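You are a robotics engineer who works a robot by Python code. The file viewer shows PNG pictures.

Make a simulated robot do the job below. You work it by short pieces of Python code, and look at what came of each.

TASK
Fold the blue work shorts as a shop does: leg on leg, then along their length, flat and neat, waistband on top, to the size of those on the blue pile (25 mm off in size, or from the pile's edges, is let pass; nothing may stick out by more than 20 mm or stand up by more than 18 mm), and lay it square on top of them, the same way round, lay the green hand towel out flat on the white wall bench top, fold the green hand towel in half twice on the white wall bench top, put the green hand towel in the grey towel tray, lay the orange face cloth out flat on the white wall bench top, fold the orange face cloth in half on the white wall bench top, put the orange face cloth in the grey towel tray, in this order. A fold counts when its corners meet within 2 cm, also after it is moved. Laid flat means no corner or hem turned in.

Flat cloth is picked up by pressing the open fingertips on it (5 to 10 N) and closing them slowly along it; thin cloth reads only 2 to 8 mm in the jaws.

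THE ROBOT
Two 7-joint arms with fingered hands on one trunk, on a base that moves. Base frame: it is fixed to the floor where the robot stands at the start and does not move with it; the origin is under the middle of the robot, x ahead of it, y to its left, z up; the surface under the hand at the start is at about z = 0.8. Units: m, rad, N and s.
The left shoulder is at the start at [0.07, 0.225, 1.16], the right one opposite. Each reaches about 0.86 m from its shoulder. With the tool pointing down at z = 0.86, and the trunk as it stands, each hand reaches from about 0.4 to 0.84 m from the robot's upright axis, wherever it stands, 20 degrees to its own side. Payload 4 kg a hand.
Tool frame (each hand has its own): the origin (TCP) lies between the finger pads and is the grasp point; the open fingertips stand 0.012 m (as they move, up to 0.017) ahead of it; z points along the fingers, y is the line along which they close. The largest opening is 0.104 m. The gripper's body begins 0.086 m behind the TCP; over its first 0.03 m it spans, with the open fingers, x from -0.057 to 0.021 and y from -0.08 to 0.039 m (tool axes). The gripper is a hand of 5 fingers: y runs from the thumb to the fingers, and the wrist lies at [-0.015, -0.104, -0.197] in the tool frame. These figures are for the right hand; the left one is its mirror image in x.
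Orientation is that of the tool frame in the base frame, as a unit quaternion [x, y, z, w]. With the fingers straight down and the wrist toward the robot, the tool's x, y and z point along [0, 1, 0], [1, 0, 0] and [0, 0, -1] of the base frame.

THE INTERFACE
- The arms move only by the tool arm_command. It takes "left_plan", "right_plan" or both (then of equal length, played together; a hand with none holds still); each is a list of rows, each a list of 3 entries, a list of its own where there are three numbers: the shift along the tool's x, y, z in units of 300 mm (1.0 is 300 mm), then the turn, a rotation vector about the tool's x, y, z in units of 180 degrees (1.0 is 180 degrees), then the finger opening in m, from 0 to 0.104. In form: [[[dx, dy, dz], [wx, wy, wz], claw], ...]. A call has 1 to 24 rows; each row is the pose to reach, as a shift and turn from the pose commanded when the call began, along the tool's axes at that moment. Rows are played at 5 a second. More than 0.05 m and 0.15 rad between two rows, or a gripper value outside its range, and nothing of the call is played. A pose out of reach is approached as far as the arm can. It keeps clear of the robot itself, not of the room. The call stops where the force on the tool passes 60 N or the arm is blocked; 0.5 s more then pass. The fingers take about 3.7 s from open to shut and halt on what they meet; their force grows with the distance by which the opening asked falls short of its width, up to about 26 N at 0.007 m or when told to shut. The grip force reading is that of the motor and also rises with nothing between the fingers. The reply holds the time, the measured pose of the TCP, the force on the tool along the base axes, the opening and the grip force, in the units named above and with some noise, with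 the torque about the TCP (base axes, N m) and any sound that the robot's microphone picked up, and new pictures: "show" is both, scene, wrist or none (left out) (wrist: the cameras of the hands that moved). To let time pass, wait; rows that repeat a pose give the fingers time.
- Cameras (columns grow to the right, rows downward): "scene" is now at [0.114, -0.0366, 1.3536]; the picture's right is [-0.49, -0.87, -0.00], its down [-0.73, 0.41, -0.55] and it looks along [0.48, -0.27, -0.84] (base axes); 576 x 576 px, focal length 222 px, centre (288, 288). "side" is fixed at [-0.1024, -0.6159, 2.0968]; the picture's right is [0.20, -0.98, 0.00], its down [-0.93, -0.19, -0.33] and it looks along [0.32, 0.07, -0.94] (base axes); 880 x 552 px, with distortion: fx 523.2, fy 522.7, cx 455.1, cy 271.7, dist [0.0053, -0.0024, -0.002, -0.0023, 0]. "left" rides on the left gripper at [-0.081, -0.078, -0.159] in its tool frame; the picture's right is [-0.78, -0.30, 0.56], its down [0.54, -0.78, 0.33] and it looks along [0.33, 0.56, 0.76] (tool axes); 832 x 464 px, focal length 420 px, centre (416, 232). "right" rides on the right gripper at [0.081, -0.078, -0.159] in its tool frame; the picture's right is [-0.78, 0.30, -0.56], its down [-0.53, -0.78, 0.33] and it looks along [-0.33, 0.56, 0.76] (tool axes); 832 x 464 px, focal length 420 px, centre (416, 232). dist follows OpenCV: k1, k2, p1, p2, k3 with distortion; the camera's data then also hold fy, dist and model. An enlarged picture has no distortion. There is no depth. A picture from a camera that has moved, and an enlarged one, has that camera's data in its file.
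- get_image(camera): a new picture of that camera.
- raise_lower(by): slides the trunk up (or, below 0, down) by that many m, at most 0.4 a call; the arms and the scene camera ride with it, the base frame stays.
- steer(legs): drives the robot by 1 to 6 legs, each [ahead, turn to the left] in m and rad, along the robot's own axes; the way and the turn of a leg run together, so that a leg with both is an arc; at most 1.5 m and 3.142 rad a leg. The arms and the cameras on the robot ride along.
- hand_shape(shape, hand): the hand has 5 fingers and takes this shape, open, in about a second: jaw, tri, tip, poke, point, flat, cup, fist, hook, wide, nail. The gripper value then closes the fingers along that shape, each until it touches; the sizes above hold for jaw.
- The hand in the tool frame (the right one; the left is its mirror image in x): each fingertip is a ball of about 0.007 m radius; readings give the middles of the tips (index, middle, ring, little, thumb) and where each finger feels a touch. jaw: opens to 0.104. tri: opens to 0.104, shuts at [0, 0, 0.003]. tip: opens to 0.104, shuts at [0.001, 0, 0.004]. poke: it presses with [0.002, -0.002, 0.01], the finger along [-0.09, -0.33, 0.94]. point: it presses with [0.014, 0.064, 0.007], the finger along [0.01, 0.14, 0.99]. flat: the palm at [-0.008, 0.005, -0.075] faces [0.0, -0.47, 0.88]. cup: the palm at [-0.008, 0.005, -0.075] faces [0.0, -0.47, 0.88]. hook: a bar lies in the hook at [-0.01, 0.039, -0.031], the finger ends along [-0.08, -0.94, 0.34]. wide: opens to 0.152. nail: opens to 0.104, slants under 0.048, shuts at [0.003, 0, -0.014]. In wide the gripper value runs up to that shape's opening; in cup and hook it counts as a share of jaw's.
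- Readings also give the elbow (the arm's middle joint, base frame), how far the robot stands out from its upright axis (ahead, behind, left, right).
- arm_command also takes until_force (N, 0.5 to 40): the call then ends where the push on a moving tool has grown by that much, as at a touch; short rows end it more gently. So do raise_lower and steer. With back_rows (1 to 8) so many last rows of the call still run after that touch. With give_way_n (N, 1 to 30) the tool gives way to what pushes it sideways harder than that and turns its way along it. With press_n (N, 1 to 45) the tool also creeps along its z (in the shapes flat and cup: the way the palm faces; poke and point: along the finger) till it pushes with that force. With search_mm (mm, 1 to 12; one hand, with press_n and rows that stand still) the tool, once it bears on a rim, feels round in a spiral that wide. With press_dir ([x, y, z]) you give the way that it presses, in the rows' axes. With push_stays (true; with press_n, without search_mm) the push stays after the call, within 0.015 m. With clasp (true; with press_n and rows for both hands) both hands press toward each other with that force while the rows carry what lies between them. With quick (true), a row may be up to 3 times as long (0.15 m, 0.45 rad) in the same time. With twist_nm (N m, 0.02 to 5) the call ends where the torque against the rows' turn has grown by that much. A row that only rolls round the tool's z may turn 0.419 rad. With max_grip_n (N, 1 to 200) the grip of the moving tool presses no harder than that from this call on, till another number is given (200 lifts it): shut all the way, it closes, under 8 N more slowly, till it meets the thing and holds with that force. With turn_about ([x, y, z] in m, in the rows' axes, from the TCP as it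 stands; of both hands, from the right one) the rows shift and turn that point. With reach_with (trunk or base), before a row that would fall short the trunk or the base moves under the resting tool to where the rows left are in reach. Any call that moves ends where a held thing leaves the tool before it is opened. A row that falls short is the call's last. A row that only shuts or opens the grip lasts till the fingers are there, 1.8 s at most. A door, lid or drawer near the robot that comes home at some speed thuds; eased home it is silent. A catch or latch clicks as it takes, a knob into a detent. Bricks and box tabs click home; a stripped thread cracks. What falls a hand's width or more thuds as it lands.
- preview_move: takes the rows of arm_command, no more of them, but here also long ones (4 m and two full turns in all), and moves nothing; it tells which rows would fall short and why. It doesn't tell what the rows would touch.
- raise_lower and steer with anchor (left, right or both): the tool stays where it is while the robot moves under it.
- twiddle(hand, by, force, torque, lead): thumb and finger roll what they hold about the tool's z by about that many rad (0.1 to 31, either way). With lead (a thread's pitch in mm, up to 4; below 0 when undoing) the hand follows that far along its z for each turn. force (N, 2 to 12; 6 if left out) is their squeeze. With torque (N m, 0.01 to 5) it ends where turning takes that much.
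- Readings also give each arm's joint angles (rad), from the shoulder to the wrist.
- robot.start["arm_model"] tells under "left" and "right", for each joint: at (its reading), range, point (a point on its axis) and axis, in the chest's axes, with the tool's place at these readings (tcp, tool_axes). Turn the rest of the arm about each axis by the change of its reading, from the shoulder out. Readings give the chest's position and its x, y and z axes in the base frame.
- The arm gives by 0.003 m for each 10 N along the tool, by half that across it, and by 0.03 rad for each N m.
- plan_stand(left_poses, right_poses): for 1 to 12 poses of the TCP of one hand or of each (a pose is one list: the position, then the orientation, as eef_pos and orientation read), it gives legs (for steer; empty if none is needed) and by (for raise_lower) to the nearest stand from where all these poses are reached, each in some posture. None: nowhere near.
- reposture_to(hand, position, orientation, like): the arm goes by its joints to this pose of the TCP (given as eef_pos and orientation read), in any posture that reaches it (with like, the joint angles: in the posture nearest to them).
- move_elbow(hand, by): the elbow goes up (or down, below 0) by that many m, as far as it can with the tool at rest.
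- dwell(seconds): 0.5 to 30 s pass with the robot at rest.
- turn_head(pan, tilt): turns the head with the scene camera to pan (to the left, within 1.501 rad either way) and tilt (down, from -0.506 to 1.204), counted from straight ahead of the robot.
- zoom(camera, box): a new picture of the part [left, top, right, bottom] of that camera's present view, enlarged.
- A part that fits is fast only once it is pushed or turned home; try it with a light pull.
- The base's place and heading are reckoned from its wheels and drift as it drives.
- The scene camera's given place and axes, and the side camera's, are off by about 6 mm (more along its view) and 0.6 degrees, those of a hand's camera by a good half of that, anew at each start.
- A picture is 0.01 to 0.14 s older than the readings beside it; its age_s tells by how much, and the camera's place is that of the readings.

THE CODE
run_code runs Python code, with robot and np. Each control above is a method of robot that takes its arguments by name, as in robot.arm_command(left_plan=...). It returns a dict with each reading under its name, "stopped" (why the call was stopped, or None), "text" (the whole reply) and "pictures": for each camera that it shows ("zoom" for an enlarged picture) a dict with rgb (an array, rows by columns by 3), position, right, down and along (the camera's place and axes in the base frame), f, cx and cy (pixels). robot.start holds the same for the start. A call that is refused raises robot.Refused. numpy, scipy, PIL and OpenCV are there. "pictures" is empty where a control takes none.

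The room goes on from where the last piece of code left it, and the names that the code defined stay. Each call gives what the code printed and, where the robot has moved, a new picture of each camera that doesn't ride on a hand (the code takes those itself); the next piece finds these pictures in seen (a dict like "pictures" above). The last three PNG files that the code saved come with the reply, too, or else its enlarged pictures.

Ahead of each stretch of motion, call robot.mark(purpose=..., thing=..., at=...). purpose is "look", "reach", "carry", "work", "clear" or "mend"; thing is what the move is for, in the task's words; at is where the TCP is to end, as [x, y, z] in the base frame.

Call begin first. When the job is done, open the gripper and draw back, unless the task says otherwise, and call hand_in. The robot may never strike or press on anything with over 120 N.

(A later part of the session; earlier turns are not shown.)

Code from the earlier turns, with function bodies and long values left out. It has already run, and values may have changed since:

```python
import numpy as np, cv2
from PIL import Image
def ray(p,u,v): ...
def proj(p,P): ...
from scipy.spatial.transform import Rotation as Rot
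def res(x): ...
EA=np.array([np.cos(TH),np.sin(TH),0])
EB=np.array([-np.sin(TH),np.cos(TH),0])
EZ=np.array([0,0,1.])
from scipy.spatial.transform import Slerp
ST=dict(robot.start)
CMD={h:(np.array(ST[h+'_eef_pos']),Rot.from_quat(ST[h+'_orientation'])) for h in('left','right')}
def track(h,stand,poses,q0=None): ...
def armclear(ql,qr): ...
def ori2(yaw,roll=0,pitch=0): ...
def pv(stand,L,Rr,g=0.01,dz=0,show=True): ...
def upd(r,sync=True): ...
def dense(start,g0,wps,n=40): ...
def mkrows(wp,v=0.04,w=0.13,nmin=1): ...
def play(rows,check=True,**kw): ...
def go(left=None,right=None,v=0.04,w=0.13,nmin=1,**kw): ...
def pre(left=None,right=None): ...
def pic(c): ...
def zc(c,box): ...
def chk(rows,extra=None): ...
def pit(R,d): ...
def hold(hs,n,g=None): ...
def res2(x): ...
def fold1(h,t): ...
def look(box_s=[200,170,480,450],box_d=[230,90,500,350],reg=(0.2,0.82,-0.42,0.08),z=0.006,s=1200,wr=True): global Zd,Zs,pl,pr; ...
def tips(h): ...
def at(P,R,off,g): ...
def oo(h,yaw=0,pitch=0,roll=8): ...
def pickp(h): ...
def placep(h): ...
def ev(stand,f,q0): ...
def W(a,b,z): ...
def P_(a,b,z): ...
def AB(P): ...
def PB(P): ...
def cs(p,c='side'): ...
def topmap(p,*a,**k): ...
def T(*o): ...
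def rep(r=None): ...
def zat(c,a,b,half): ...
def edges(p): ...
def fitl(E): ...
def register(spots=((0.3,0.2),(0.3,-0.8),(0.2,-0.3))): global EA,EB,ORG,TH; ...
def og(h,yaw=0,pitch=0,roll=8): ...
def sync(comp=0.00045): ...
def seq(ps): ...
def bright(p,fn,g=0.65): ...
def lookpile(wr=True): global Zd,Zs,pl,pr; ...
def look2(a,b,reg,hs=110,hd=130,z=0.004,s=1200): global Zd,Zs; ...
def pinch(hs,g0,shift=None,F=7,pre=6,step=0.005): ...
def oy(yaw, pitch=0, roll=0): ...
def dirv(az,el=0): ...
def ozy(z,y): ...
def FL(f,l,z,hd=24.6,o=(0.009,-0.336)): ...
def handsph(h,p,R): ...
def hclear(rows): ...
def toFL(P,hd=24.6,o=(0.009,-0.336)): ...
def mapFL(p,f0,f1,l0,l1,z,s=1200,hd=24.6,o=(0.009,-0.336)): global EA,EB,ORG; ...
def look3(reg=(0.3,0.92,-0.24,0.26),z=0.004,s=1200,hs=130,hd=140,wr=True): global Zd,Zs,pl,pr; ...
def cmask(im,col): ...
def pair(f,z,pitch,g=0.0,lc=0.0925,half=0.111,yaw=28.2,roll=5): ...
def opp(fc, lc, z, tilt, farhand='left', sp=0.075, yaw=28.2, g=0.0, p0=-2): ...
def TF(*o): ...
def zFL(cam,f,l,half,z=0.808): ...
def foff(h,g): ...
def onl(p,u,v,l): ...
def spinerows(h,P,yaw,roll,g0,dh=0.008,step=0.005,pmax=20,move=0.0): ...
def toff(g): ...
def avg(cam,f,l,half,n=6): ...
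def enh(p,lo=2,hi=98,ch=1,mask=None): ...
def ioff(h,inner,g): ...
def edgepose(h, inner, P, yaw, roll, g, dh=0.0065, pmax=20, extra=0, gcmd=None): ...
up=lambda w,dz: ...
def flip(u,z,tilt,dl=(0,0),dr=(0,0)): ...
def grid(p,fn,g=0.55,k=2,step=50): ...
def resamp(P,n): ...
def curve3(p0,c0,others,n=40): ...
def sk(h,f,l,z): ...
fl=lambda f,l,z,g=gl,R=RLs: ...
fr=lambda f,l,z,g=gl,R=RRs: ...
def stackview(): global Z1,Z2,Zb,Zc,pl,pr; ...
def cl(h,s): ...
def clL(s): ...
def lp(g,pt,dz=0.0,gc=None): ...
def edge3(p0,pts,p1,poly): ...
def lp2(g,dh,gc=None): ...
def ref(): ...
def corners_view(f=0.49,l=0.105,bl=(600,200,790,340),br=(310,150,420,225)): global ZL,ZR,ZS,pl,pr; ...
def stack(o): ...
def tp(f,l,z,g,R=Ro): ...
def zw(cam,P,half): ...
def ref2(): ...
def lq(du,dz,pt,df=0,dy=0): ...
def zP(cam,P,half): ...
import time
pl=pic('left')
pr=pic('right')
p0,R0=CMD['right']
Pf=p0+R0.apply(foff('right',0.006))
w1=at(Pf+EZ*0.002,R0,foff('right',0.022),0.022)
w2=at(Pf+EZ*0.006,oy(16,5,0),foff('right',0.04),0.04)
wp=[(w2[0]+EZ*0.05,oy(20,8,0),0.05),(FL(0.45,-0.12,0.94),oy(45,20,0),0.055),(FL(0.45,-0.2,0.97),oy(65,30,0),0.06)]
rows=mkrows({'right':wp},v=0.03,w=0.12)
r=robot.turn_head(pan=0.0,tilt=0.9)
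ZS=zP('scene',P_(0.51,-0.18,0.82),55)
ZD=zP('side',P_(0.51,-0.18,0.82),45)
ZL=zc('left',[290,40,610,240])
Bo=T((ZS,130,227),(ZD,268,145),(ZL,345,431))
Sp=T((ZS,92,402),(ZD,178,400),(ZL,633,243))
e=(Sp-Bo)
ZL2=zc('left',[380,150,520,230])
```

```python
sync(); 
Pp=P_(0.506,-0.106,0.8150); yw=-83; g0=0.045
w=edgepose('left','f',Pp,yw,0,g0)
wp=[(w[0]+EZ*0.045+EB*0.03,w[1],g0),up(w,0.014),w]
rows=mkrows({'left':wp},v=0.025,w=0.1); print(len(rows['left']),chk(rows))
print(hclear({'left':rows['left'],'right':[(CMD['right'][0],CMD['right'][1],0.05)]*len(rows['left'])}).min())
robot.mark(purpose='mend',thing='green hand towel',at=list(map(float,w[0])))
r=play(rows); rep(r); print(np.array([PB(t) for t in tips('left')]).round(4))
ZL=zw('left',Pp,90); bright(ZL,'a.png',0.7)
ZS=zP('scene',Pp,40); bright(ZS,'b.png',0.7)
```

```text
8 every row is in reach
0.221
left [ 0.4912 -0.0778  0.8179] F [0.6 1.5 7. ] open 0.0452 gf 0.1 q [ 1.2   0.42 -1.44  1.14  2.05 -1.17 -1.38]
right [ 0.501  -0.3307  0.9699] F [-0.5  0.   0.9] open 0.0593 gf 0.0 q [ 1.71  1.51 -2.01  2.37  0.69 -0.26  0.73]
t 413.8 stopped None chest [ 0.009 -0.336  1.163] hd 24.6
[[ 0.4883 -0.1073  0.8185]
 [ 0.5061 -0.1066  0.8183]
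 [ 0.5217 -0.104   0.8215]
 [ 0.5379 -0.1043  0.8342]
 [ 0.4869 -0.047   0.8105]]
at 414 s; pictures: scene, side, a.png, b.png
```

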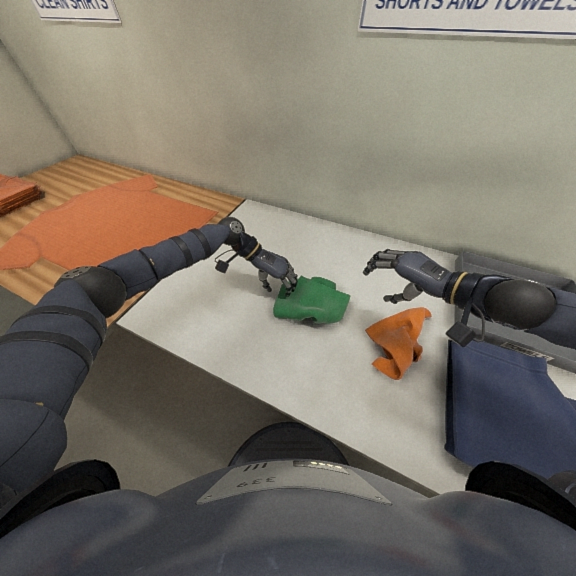

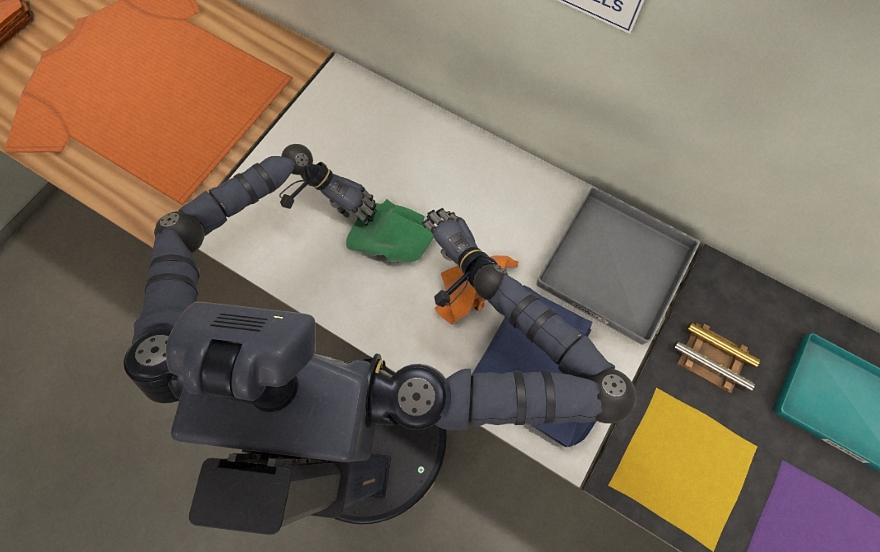

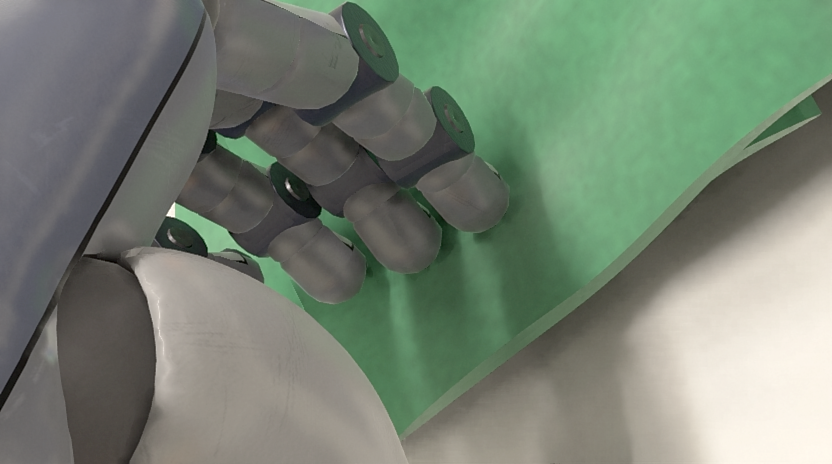

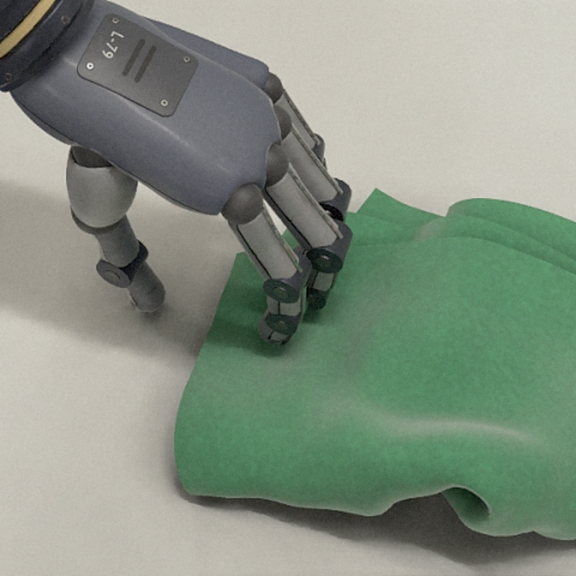

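```python
robot.mark(purpose='mend',thing='green hand towel',at=list(map(float,Pp)))
rows={'left':[edgepose('left','f',Pp,yw,0,g,dh=0.007,pmax=22) for g in (0.038,0.031,0.024,0.018,0.012,0.006)]+[edgepose('left','f',Pp,yw,0,0.006,dh=0.007,pmax=22,gcmd=0)]*2}
r=play(rows); rep(r); print(np.array([PB(t) for t in tips('left')]).round(4))
ZL=zw('left',Pp,90); bright(ZL,'a.png',0.7)
ZS=zP('scene',Pp,40); bright(ZS,'b.png',0.7)
```

```text
left [ 0.4935 -0.0949  0.8173] F [-0.3  2.7  6.2] open 0.0 gf 26.1 q [ 1.1   0.4  -1.32  1.06  2.18 -1.2  -1.53]
right [ 0.5011 -0.3304  0.9701] F [-0.6 -0.   1. ] open 0.0593 gf 0.0 q [ 1.71  1.51 -2.01  2.37  0.69 -0.26  0.73]
t 416.9 stopped None chest [ 0.009 -0.336  1.163] hd 24.6
[[ 0.489  -0.1065  0.8153]
 [ 0.5043 -0.0914  0.8171]
 [ 0.5203 -0.0919  0.817 ]
 [ 0.5362 -0.0868  0.829 ]
 [ 0.4926 -0.0938  0.8151]]
at 417 s; pictures: scene, side, a.png, b.png
```

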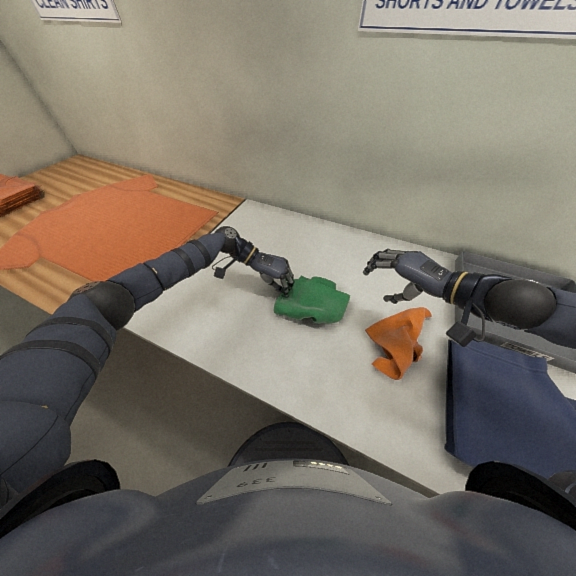

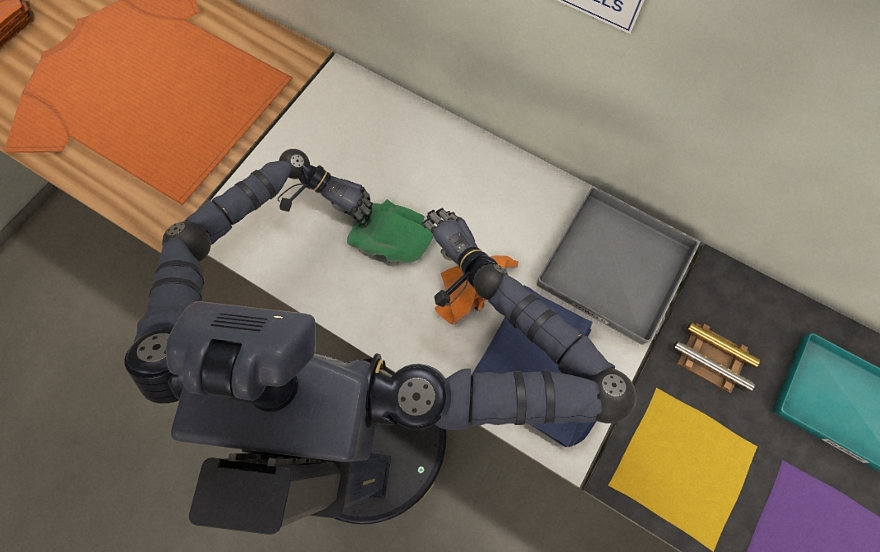

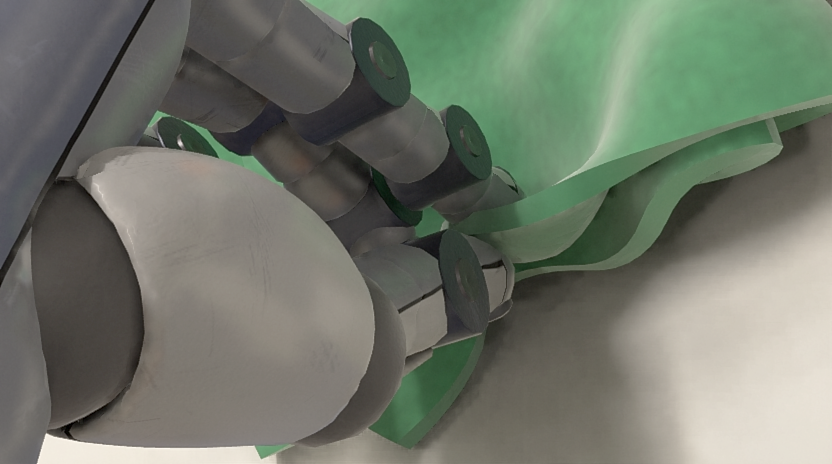

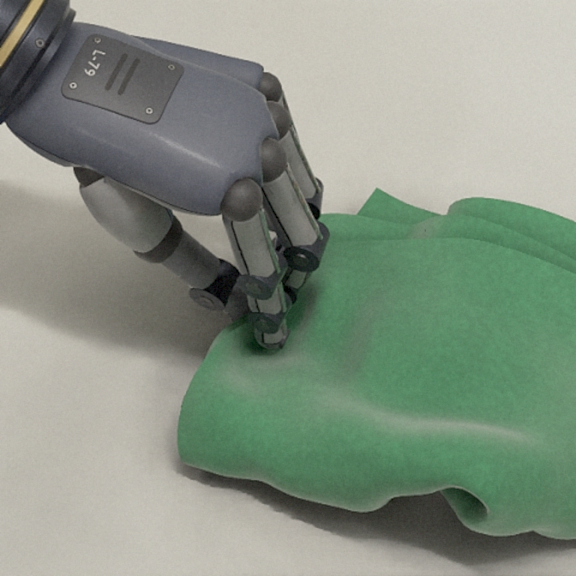

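```python
sync(); p0,R0=CMD['left']
wp=[(p0+EZ*0.03-EB*0.004,R0,0),(p0+EZ*0.09-EB*0.02-EA*0.015,oy(-78,15,0),0),(p0+EZ*0.15-EB*0.03-EA*0.03,oy(-72,12,0),0)]
rows=mkrows({'left':wp},v=0.016,w=0.1); print(len(rows['left']),chk(rows))
robot.mark(purpose='mend',thing='green hand towel',at=list(map(float,wp[-1][0])))
r=play(rows); rep(r)
pl=pic('left'); pr=pic('right'); bright({'rgb':np.vstack([pl['rgb'],pr['rgb']])},'a.png',0.8)
ZS=zP('scene',P_(0.48,-0.15,0.88),70); bright(ZS,'b.png',0.7)
```

```text
10 every row is in reach
left [ 0.4628 -0.1249  0.9641] F [ 1.5  0.5 -1.9] open 0.0 gf 26.2 q [ 1.39  0.6  -1.4   1.62  2.02 -1.01 -0.84]
right [ 0.5016 -0.3305  0.9698] F [-1.2 -0.2  1.3] open 0.0593 gf 0.1 q [ 1.71  1.51 -2.01  2.37  0.7  -0.26  0.72]
t 419.7 stopped None chest [ 0.009 -0.336  1.162] hd 24.6
at 420 s; pictures: scene, side, a.png, b.png
```

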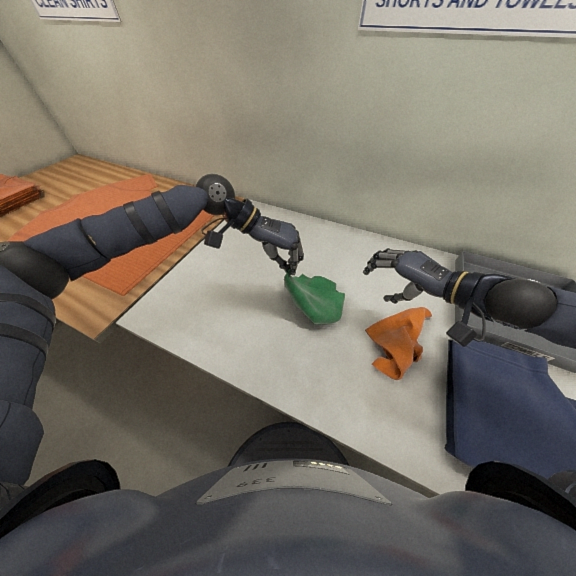

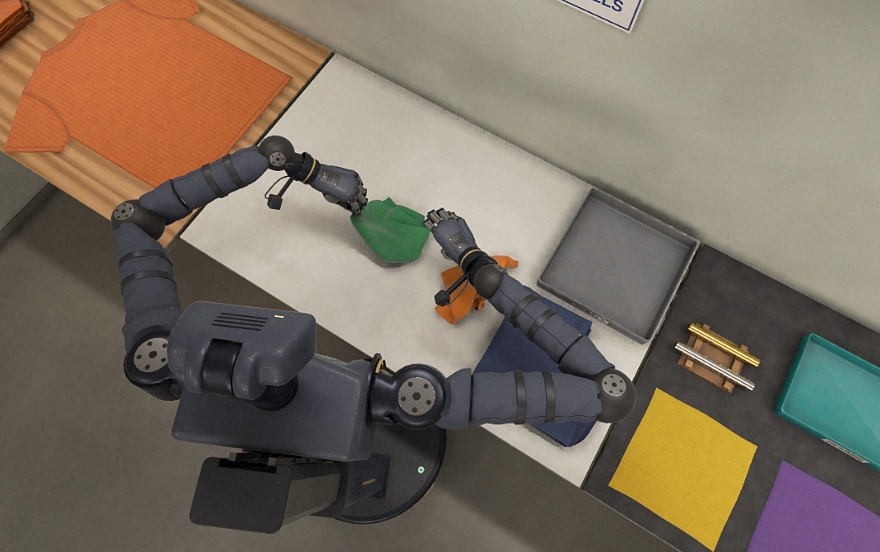

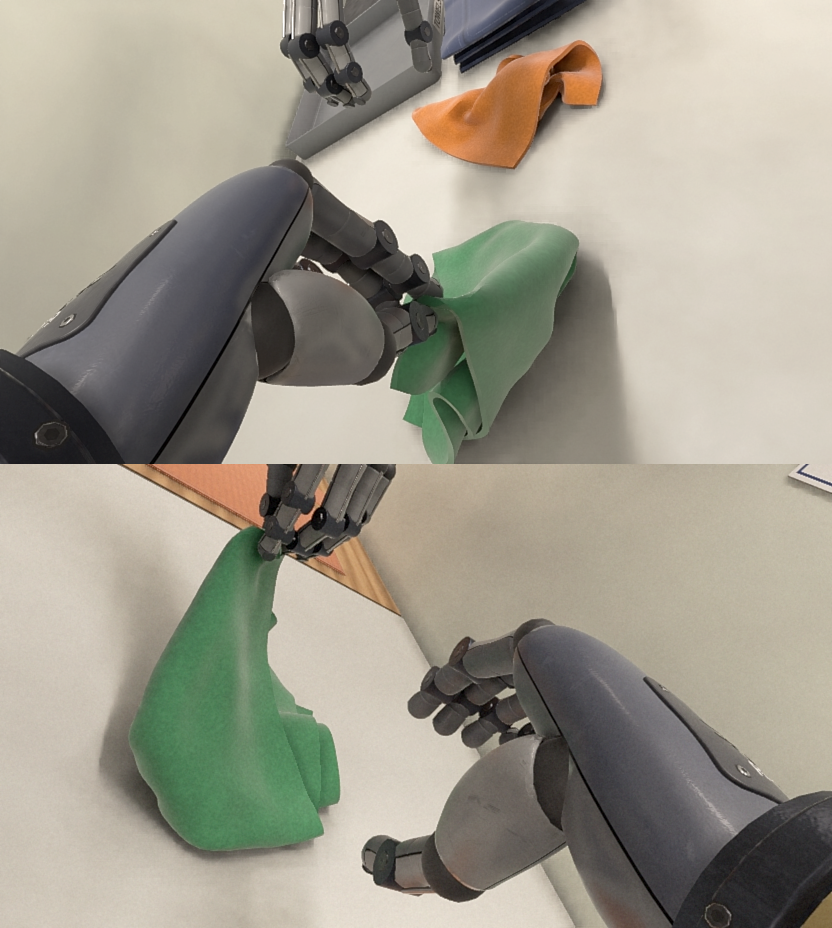

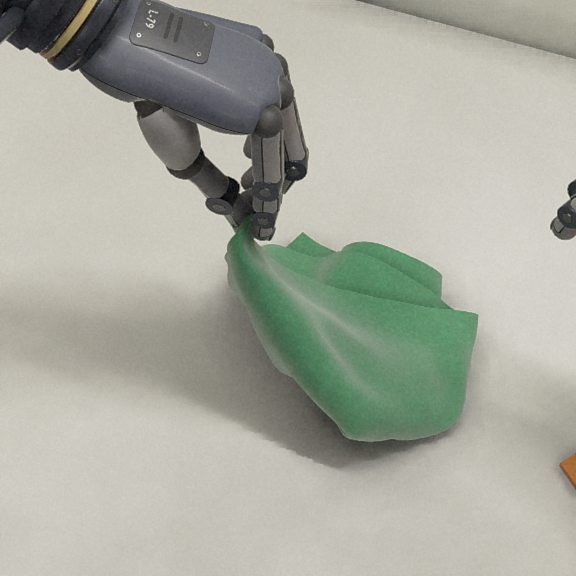

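```python
Pg=CMD['left'][0]
ZL=zw('left',Pg,45); bright(ZL,'a.png',0.55)
ZR=zw('right',Pg,45); bright(ZR,'b.png',0.55)
print(np.array(ST['left_fingertips']))
print([l for l in r['text'].split('\n') if 'touch' in l])
```

```text
[[-0.0059  0.0096  0.0056]
 [ 0.0097  0.0005  0.0003]
 [ 0.027   0.0002  0.0003]
 [ 0.0434  0.0015 -0.0121]
 [-0.0007 -0.0019  0.0017]]
[]
at 420 s; pictures: a.png, b.png
```

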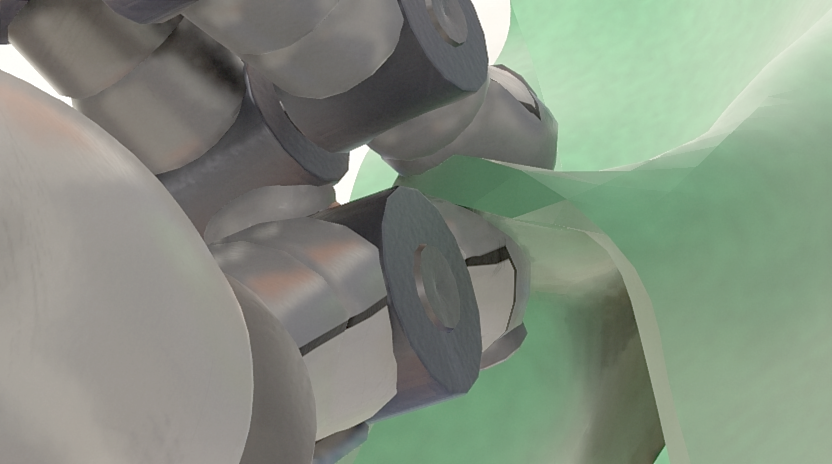

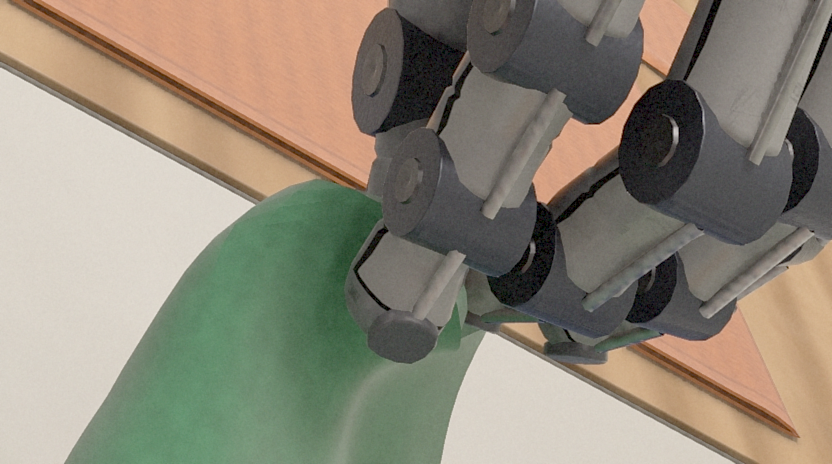

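```python
print(toFL(CMD['left'][0]))
wp=[(FL(0.505,0.02,1.08),oy(-62,18,0),0),(FL(0.51,0.06,1.22),oy(-42,28,0),0),(FL(0.52,0.09,1.33),oy(-25,35,0),0)]
rows=mkrows({'left':wp},v=0.024,w=0.1); print(len(rows['left']),chk(rows))
robot.mark(purpose='mend',thing='green hand towel',at=list(map(float,wp[-1][0])))
r=play(rows); rep(r); time.sleep(1.5)
pl=pic('left'); pr=pic('right'); bright({'rgb':np.vstack([pl['rgb'],pr['rgb']])},'a.png',0.8)
ZS=zP('scene',FL(0.52,0.07,1.08),130); bright(ZS,'b.png',0.7)
ZD=zP('side',FL(0.52,0.07,1.08),90); bright(ZD,'c.png',0.7)
```

```text
[0.50108841 0.00271063 0.96451   ]
16 every row is in reach
left [ 0.444  -0.0398  1.3303] F [ 0.5  2.  -0.8] open 0.0 gf 26.5 q [ 2.03  0.9  -1.27  1.8   1.79 -0.89  0.23]
right [ 0.5015 -0.3306  0.9698] F [-0.6 -0.3  0.9] open 0.0593 gf 0.0 q [ 1.71  1.51 -2.01  2.37  0.7  -0.26  0.72]
t 423.4 stopped None chest [ 0.009 -0.336  1.162] hd 24.6
at 426 s; pictures: scene, side, a.png, b.png, c.png
```

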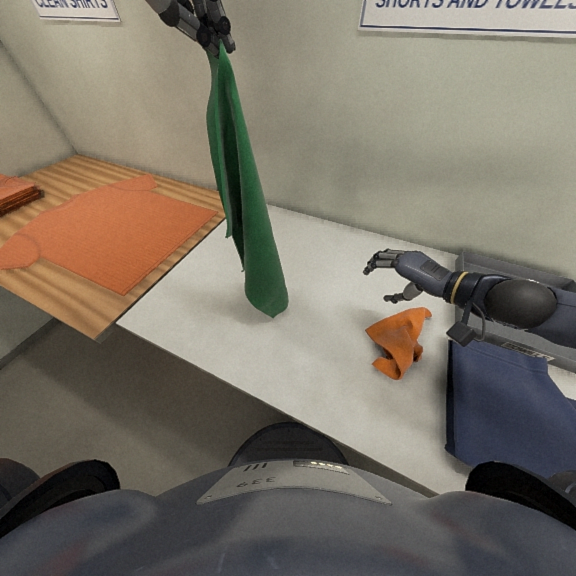

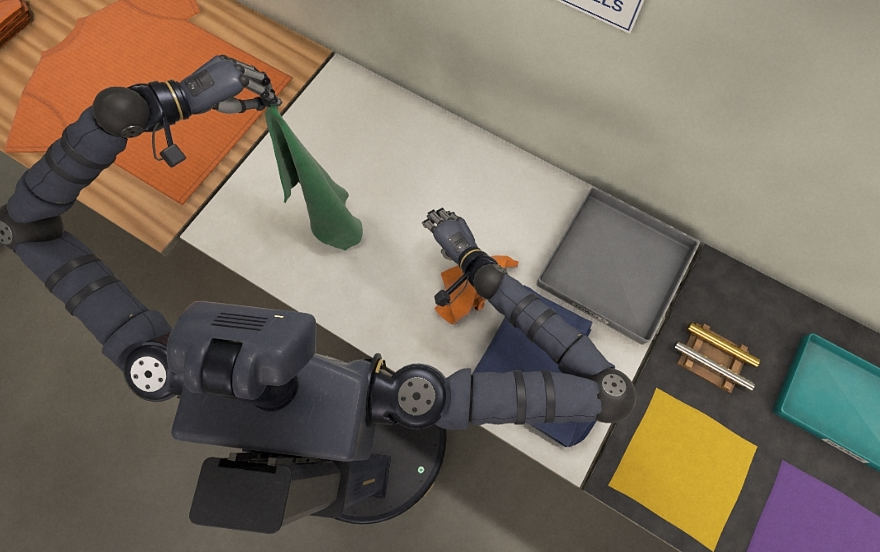

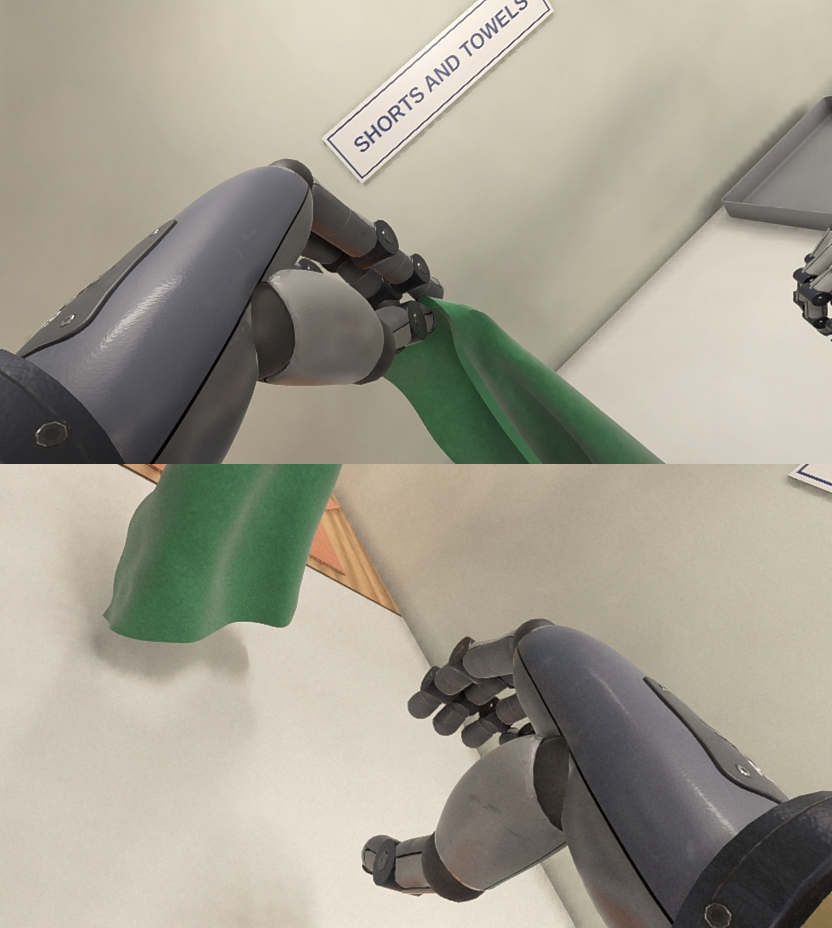

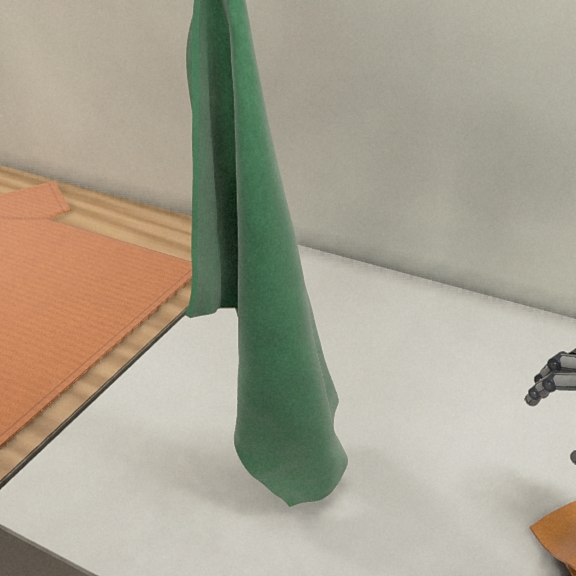

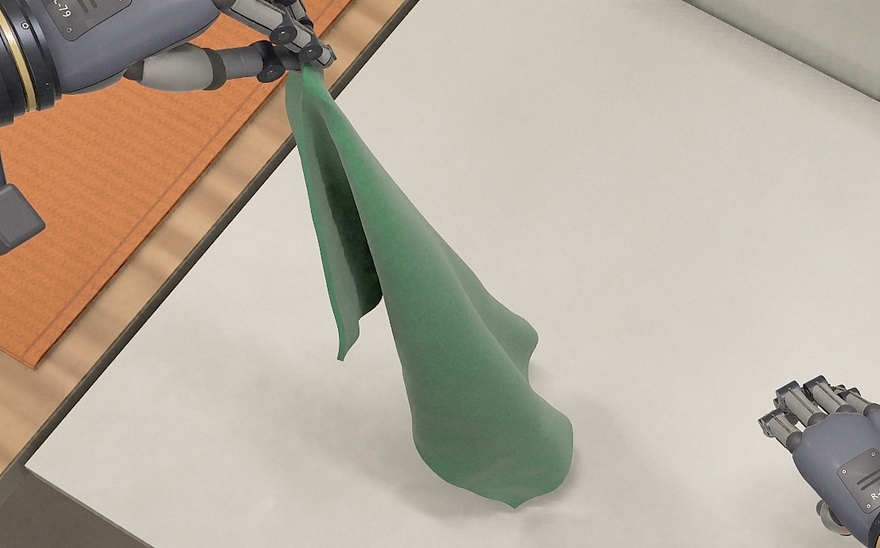

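```python
time.sleep(2)
ZS=zP('scene',FL(0.50,0.09,1.12),110); bright(ZS,'a.png',0.55)
ZD=zP('side',FL(0.50,0.09,1.15),60); bright(ZD,'b.png',0.55)
ZL=zc('left',[330,260,700,464]); bright(ZL,'c.png',0.55)
```

```text
at 429 s; pictures: a.png, b.png, c.png
```

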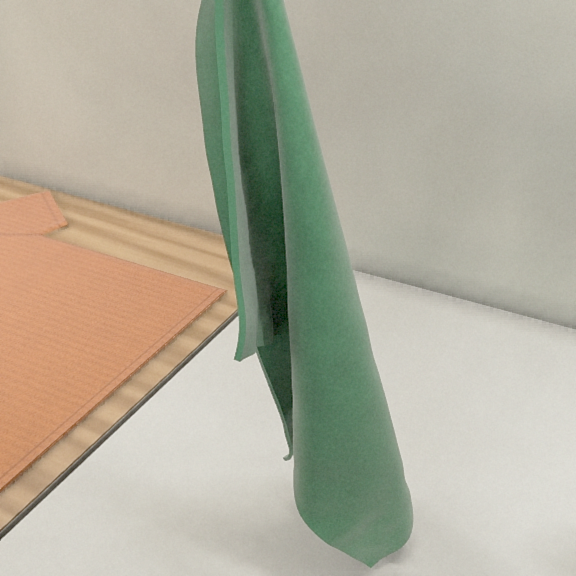

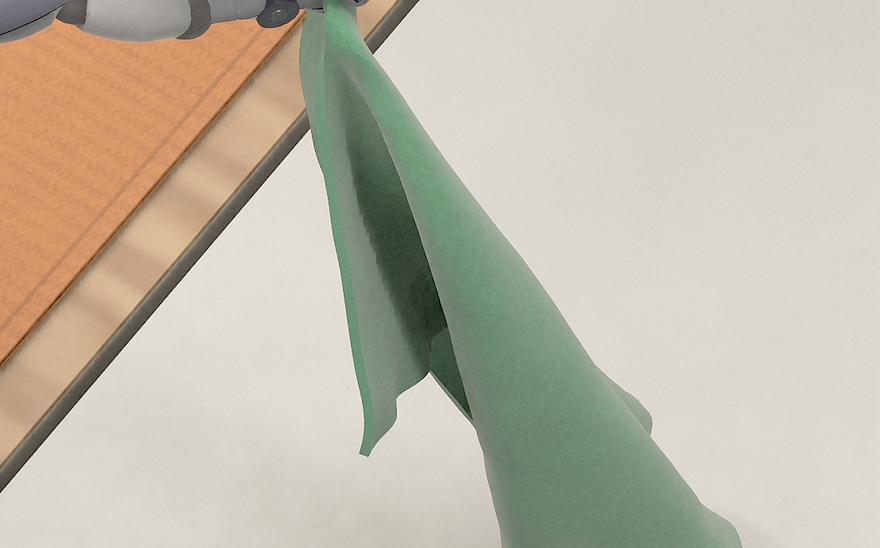

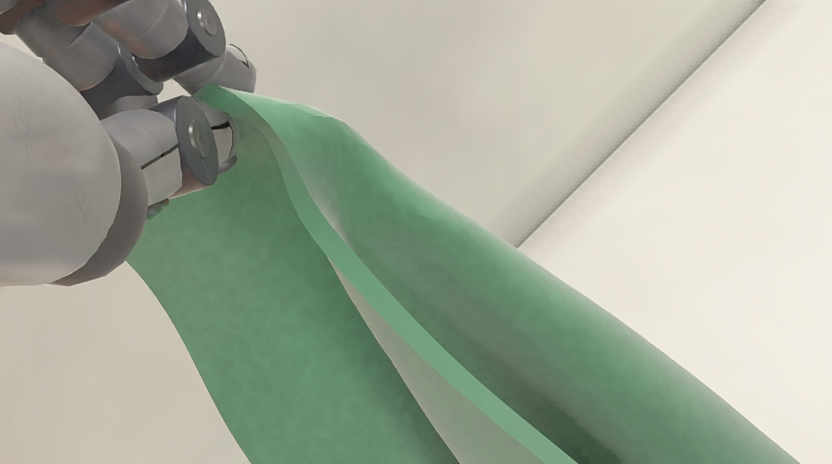

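```python
C1=TF((ZS,238,360),(ZD,364,456)); C2=TF((ZS,259,346),(ZD,428,372))
G=toFL(CMD['left'][0]); print(G)
def rotz(v,d): 
    c,s=np.cos(np.radians(d)),np.sin(np.radians(d)); return np.array([c*v[0]-s*v[1],s*v[0]+c*v[1],v[2]])
print('flap dir (from edge inward), FL az',np.degrees(np.arctan2(*(C2-C1)[[1,0]])))
for yl in (20,30,40):
    G2=np.array([0.54,0.07,1.33]); Cn=G2+rotz(C1-G,yl+25); az=np.degrees(np.arctan2(*(C2-C1)[[1,0]]))+yl+25
    Rr=oy(24.6+az-90,0,80)
    pre=FL(*Cn)+EZ*0.04-Rr.apply([0,0,0.10])
    rows=mkrows({'left':[(FL(*G2),oy(yl,35,-15),0)],'right':[(pre,Rr,0.06)]},v=0.03,w=0.1)
    print(yl,Cn.round(3),az,len(rows['left']),chk(rows,{'left':[rows['left'][-1]],'right':[(pre+Rr.apply([0,0,0.13]),Rr,0.06)]}))
```

```text
[0.4185 0.1133 1.1233] [0.0016 0.0016]
[0.4863 0.1159 1.0792] [0.0025 0.0025]
[0.52 0.09 1.33]
flap dir (from edge inward), FL az 2.195758174651669
20 [0.452 0.015 1.123] 47.19575817465167 17 right hand would fall short: row 5, 6, 7, 8, 9, 10, 11, 12, 13, 14, 15, 16, 17, 18 (row 5: joint 4 at its end (1 is at the shoulder); short by 0.016 m and 0.105 rad; another posture of the arm reaches the last pose; with reach_with the robot looks for a place 
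30 [0.463 0.    1.123] 57.19575817465167 17 right hand would fall short: row 6, 7, 8, 9, 10, 11, 12, 13, 14, 15, 16, 17, 18 (row 6: joint 4 at its end (1 is at the shoulder); short by 0.004 m and 0.017 rad; another posture of the arm reaches the last pose; with reach_with the robot looks for a place fro
40 [ 0.476 -0.012  1.123] 67.19575817465167 16 right hand would fall short: row 11, 12, 13, 14, 15, 16, 17 (row 11: joint 4 at its end (1 is at the shoulder); short by 0.015 m and 0.105 rad; another posture of the arm reaches the last pose; with reach_with the robot looks for a place from which the rows ar
at 432 s; pictures: scene, side
```

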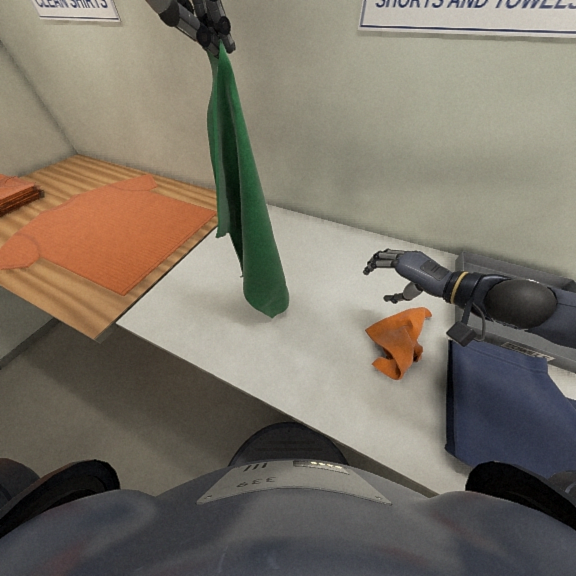

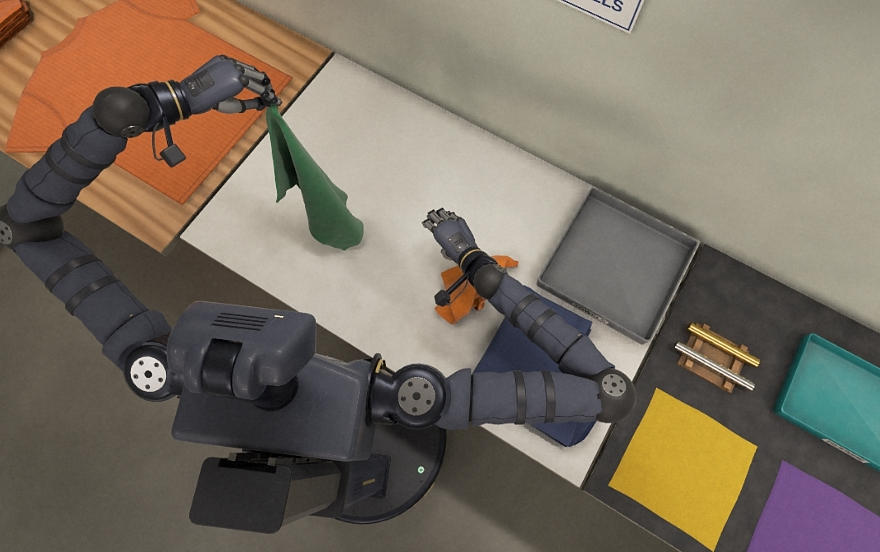

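```python
C1=np.array([0.445,0.113,1.09])
for F2 in (0.62,0.68):
  for yl in (20,32):
    G2=np.array([F2,0.10,1.33]); Cn=G2+rotz(C1-G,yl+25); az=2+yl+25
    Rr=oy(24.6+az-90,0,80)
    pre=FL(*Cn)+EZ*0.04-Rr.apply([0,0,0.10])
    rows=mkrows({'left':[(FL(*G2),oy(yl,35,-15),0)],'right':[(pre,Rr,0.06)]},v=0.03,w=0.1)
    print(F2,yl,Cn.round(3),az,len(rows['left']),chk(rows,{'left':[rows['left'][-1]],'right':[(pre+Rr.apply([0,0,0.13]),Rr,0.06)]}))
```

```text
0.62 20 [0.551 0.063 1.09 ] 47 17 right hand would fall short: row 8, 9, 10, 11, 12, 13, 14, 15, 16, 17 (row 8: joint 4 at its end (1 is at the shoulder); short by 0.013 m and 0.087 rad; another posture of the arm reaches the last pose; with reach_with the robot looks for a place from which th
0.62 32 [0.56 0.05 1.09] 59 16 every row is in reach
0.68 20 [0.611 0.063 1.09 ] 47 17 every row is in reach
0.68 32 [0.62 0.05 1.09] 59 16 every row is in reach
at 435 s; pictures: scene, side
```

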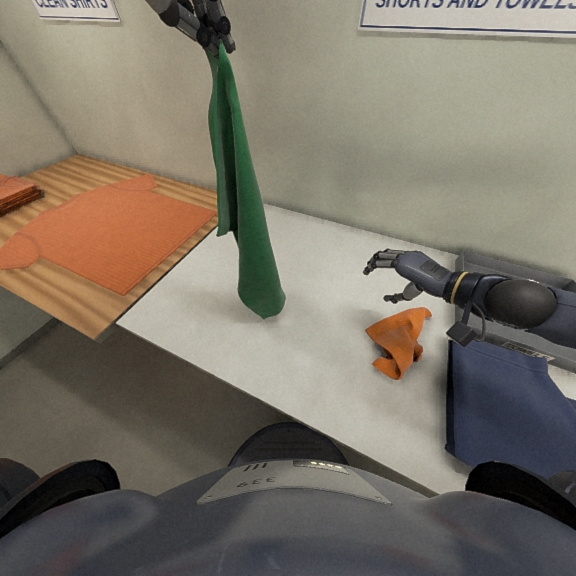

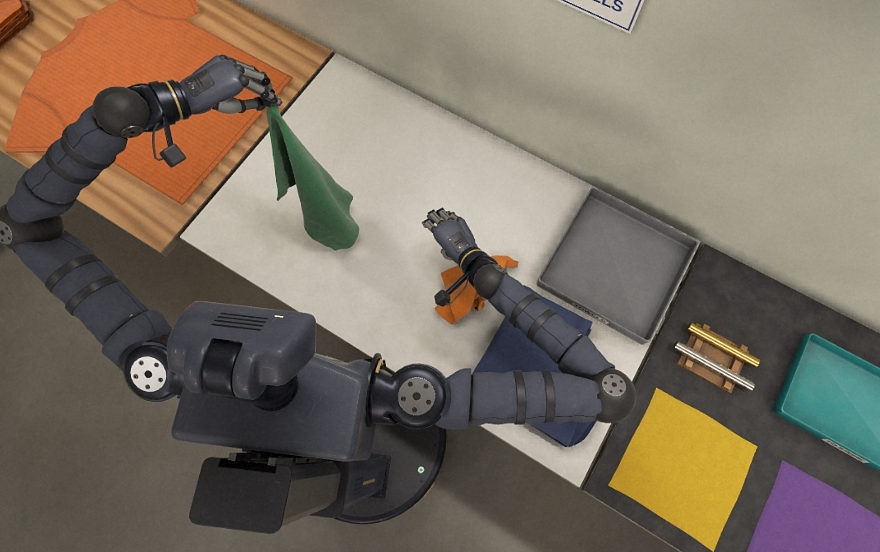

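```python
yl=31; G2=np.array([0.67,0.10,1.305]); Cn=G2+rotz(C1-G,yl+25); az=2+yl+25
Rr=oy(24.6+az-90,0,80); pre=FL(*Cn)+EZ*0.03-Rr.apply([0,0,0.10])
p0=CMD['right'][0]; Rm=Slerp([0,1],Rot.concatenate([CMD['right'][1],Rr]))(0.7)
rows=mkrows({'left':[(FL(0.63,0.098,1.335),oy(18,35,-11),0),(FL(*G2),oy(yl,35,-15),0)],'right':[(p0*0.35+pre*0.65+dirv(24.6)*0.02,Rm,0.06),(pre,Rr,0.06)]},v=0.03,w=0.09)
print(len(rows['left']),chk(rows),hclear(rows).min())
robot.mark(purpose='mend',thing='green hand towel',at=list(map(float,pre)))
r=play(rows); rep(r); time.sleep(0.8)
pr=pic('right'); ZR=pr; bright(pr,'a.png',0.7)
ZS=zP('scene',FL(*Cn),70); bright(ZS,'b.png',0.6)
ZD=zP('side',FL(*Cn),70); bright(ZD,'c.png',0.6)
```

```text
18 every row is in reach 0.205
left [0.5769 0.0314 1.3058] F [-0.9  2.5  0.9] open 0.0 gf 25.9 q [ 2.09  0.6  -1.56  1.62  0.94 -1.12  1.31]
right [ 0.5297 -0.1343  1.1123] F [-0.2 -0.6  0.9] open 0.0593 gf 0.0 q [ 1.11  0.76 -1.18  2.27  0.08 -1.12  2.68]
t 440.8 stopped None chest [ 0.009 -0.336  1.163] hd 24.6
at 442 s; pictures: scene, side, a.png, b.png, c.png
```

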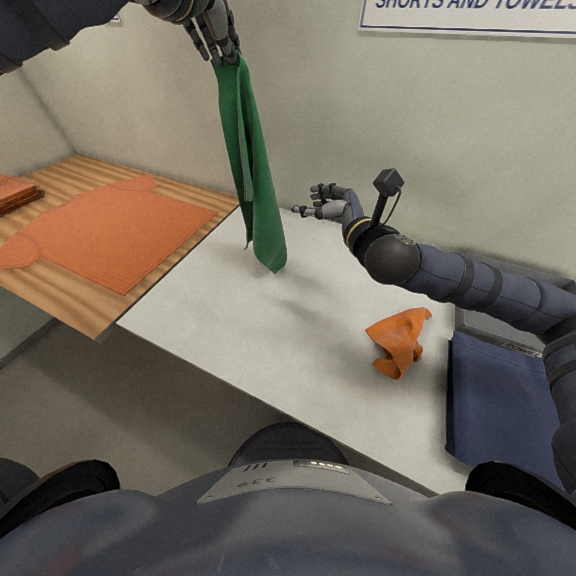

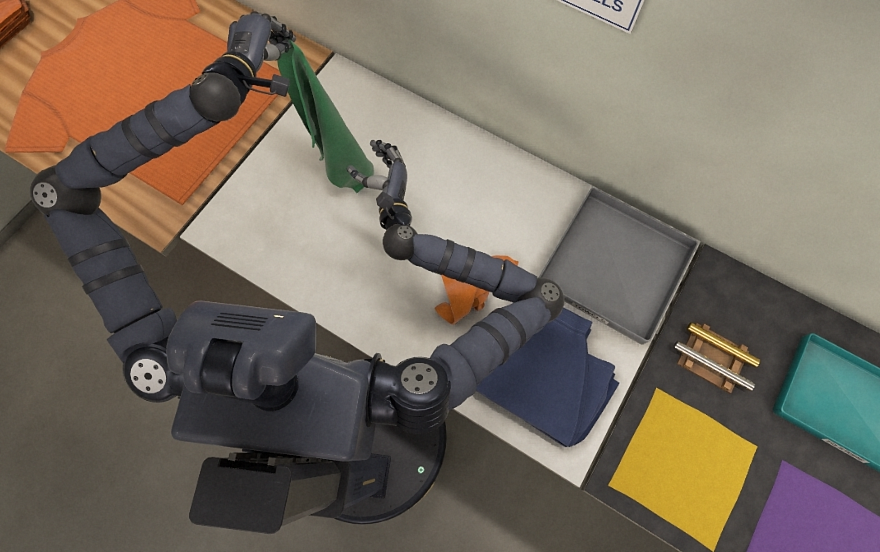

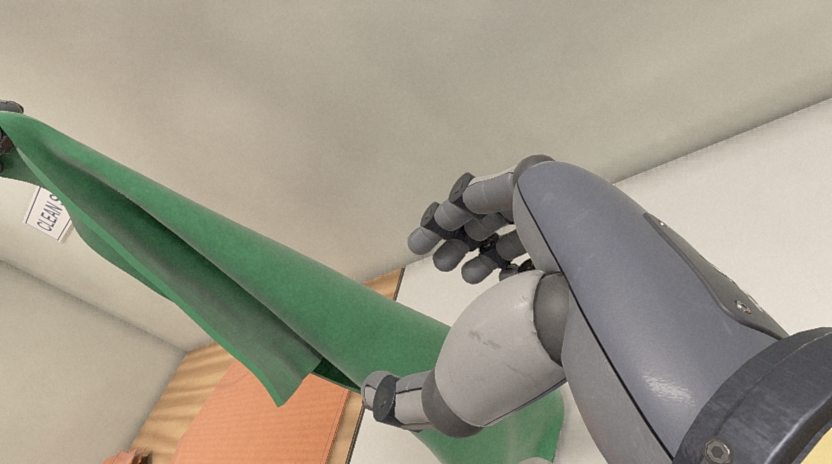

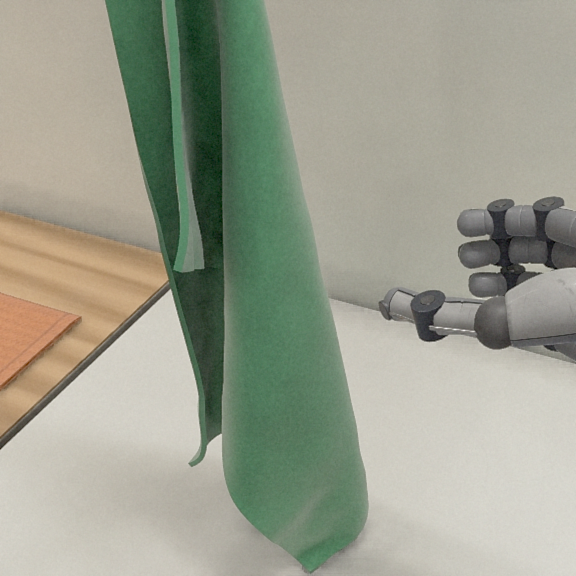

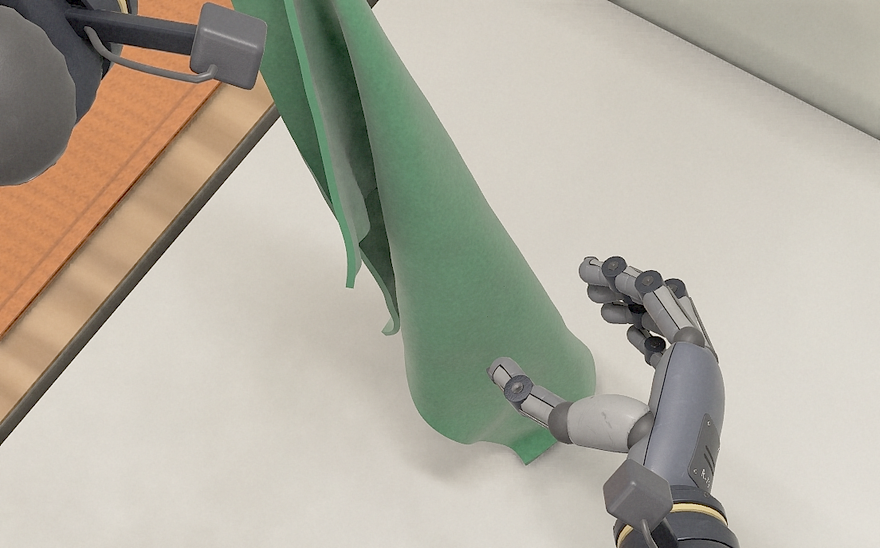

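```python
C1=TF((ZS,178,271),(ZD,350,288),(ZR,279,406)); C2=TF((ZS,202,269),(ZD,371,230),(ZR,320,360))
print('az',np.degrees(np.arctan2(*(C2-C1)[[1,0]])))
import io
edge3(ZR,[(255,378),(225,348),(175,303)],ZS,[(178,271),(184,235),(178,180),(172,100),(168,0)]) if False else None
def edgeany(p0,pts,p1,poly,zs=np.arange(0.85,1.35,0.0005)):
    O=resamp(poly,400); out=[]
    for u,v in pts:
        o,d=ray(p0,u,v); t=np.arange(0.1,1.6,0.0005); X=o+d*t[:,None]; e=np.linalg.norm(proj(p1,X)[:,None]-O[None],axis=-1).min(1); i=e.argmin(); print(toFL(X[i]).round(4),e[i].round(1),end=' | '); out.append(toFL(X[i]))
    print(); return np.array(out)
E=edgeany(ZR,[(262,384),(225,348),(175,303)],ZS,[(178,271),(184,235),(178,180),(172,100),(168,0)])
print('tips',np.array([toFL(t) for t in tips('right')]).round(3))
```

```text
[0.5866 0.0999 1.0886] [0.0075 0.0075 0.0043]
[0.6428 0.1023 1.0587] [0.0029 0.0031 0.0035]
az 2.4197254697518793
[0.6046 0.1043 1.1022] 0.2 | [0.6172 0.1049 1.1333] 0.3 | [0.6285 0.1029 1.1735] 0.3 | 
tips [[ 0.592 -0.049  1.117]
 [ 0.59  -0.051  1.101]
 [ 0.587 -0.056  1.086]
 [ 0.581 -0.071  1.073]
 [ 0.526 -0.01   1.112]]
at 442 s; pictures: none, as the robot has not moved
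```

```python
Cn=np.array([0.61,0.09,1.10])
ZR=zc('right',[130,200,600,464]); ZS=zP('scene',FL(*Cn),40); ZD=zP('side',FL(*Cn),40); pl=pic('left')
bright({'rgb':np.vstack([ZR['rgb'],pl['rgb']])},'a.png',0.55); bright(ZS,'b.png',0.55); bright(ZD,'c.png',0.55)
print({k:v['range'] for k,v in enumerate(robot.start['arm_model']['right']['joints'])} if 'joints' in robot.start['arm_model']['right'] else robot.start['arm_model']['right'])
```

```text
{'at': [0.32358, 1.38911, 0.36216, 2.02423, 1.43065, -1.67691, 0.38554], 'range': [[-1.15192, 2.96706], [-0.40143, 2.56563], [-2.56563, 2.56563], [0.03491, 2.51327], [-2.86234, 2.86234], [-2.00713, 2.00713], [-3.00197, 3.00197]], 'point': [[0.0698, -0.1547, 0.0001], [0.0698, -0.2247, 0.0001], [0.0755, -0.3221, -0.0168], [0.1043, -0.5506, -0.0438], [0.1788, -0.5318, 0.0221], [0.3205, -0.4531, 0.1568], [0.3536, -0.4531, 0.1129]], 'axis': [[0.0, -1.0, 0.0002], [-0.9481, -0.0001, -0.3181], [0.0575, -0.9836, -0.1711], [-0.6284, -0.1688, 0.7594], [0.6722, 0.3734, 0.6393], [0.2998, -0.9268, 0.2261], [0.6019, -0.0001, -0.7986]], 'slides': [False, False, False, False, False, False, False], 'tcp': [0.425, -0.4381, -0.0404], 'tool_axes': [[0.0005, 1.0, 0.0003], [1.0, -0.0005, 0.0001], [0.0001, 0.0003, -1.0]]}
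at 444 s; pictures: a.png, b.png, c.png
```

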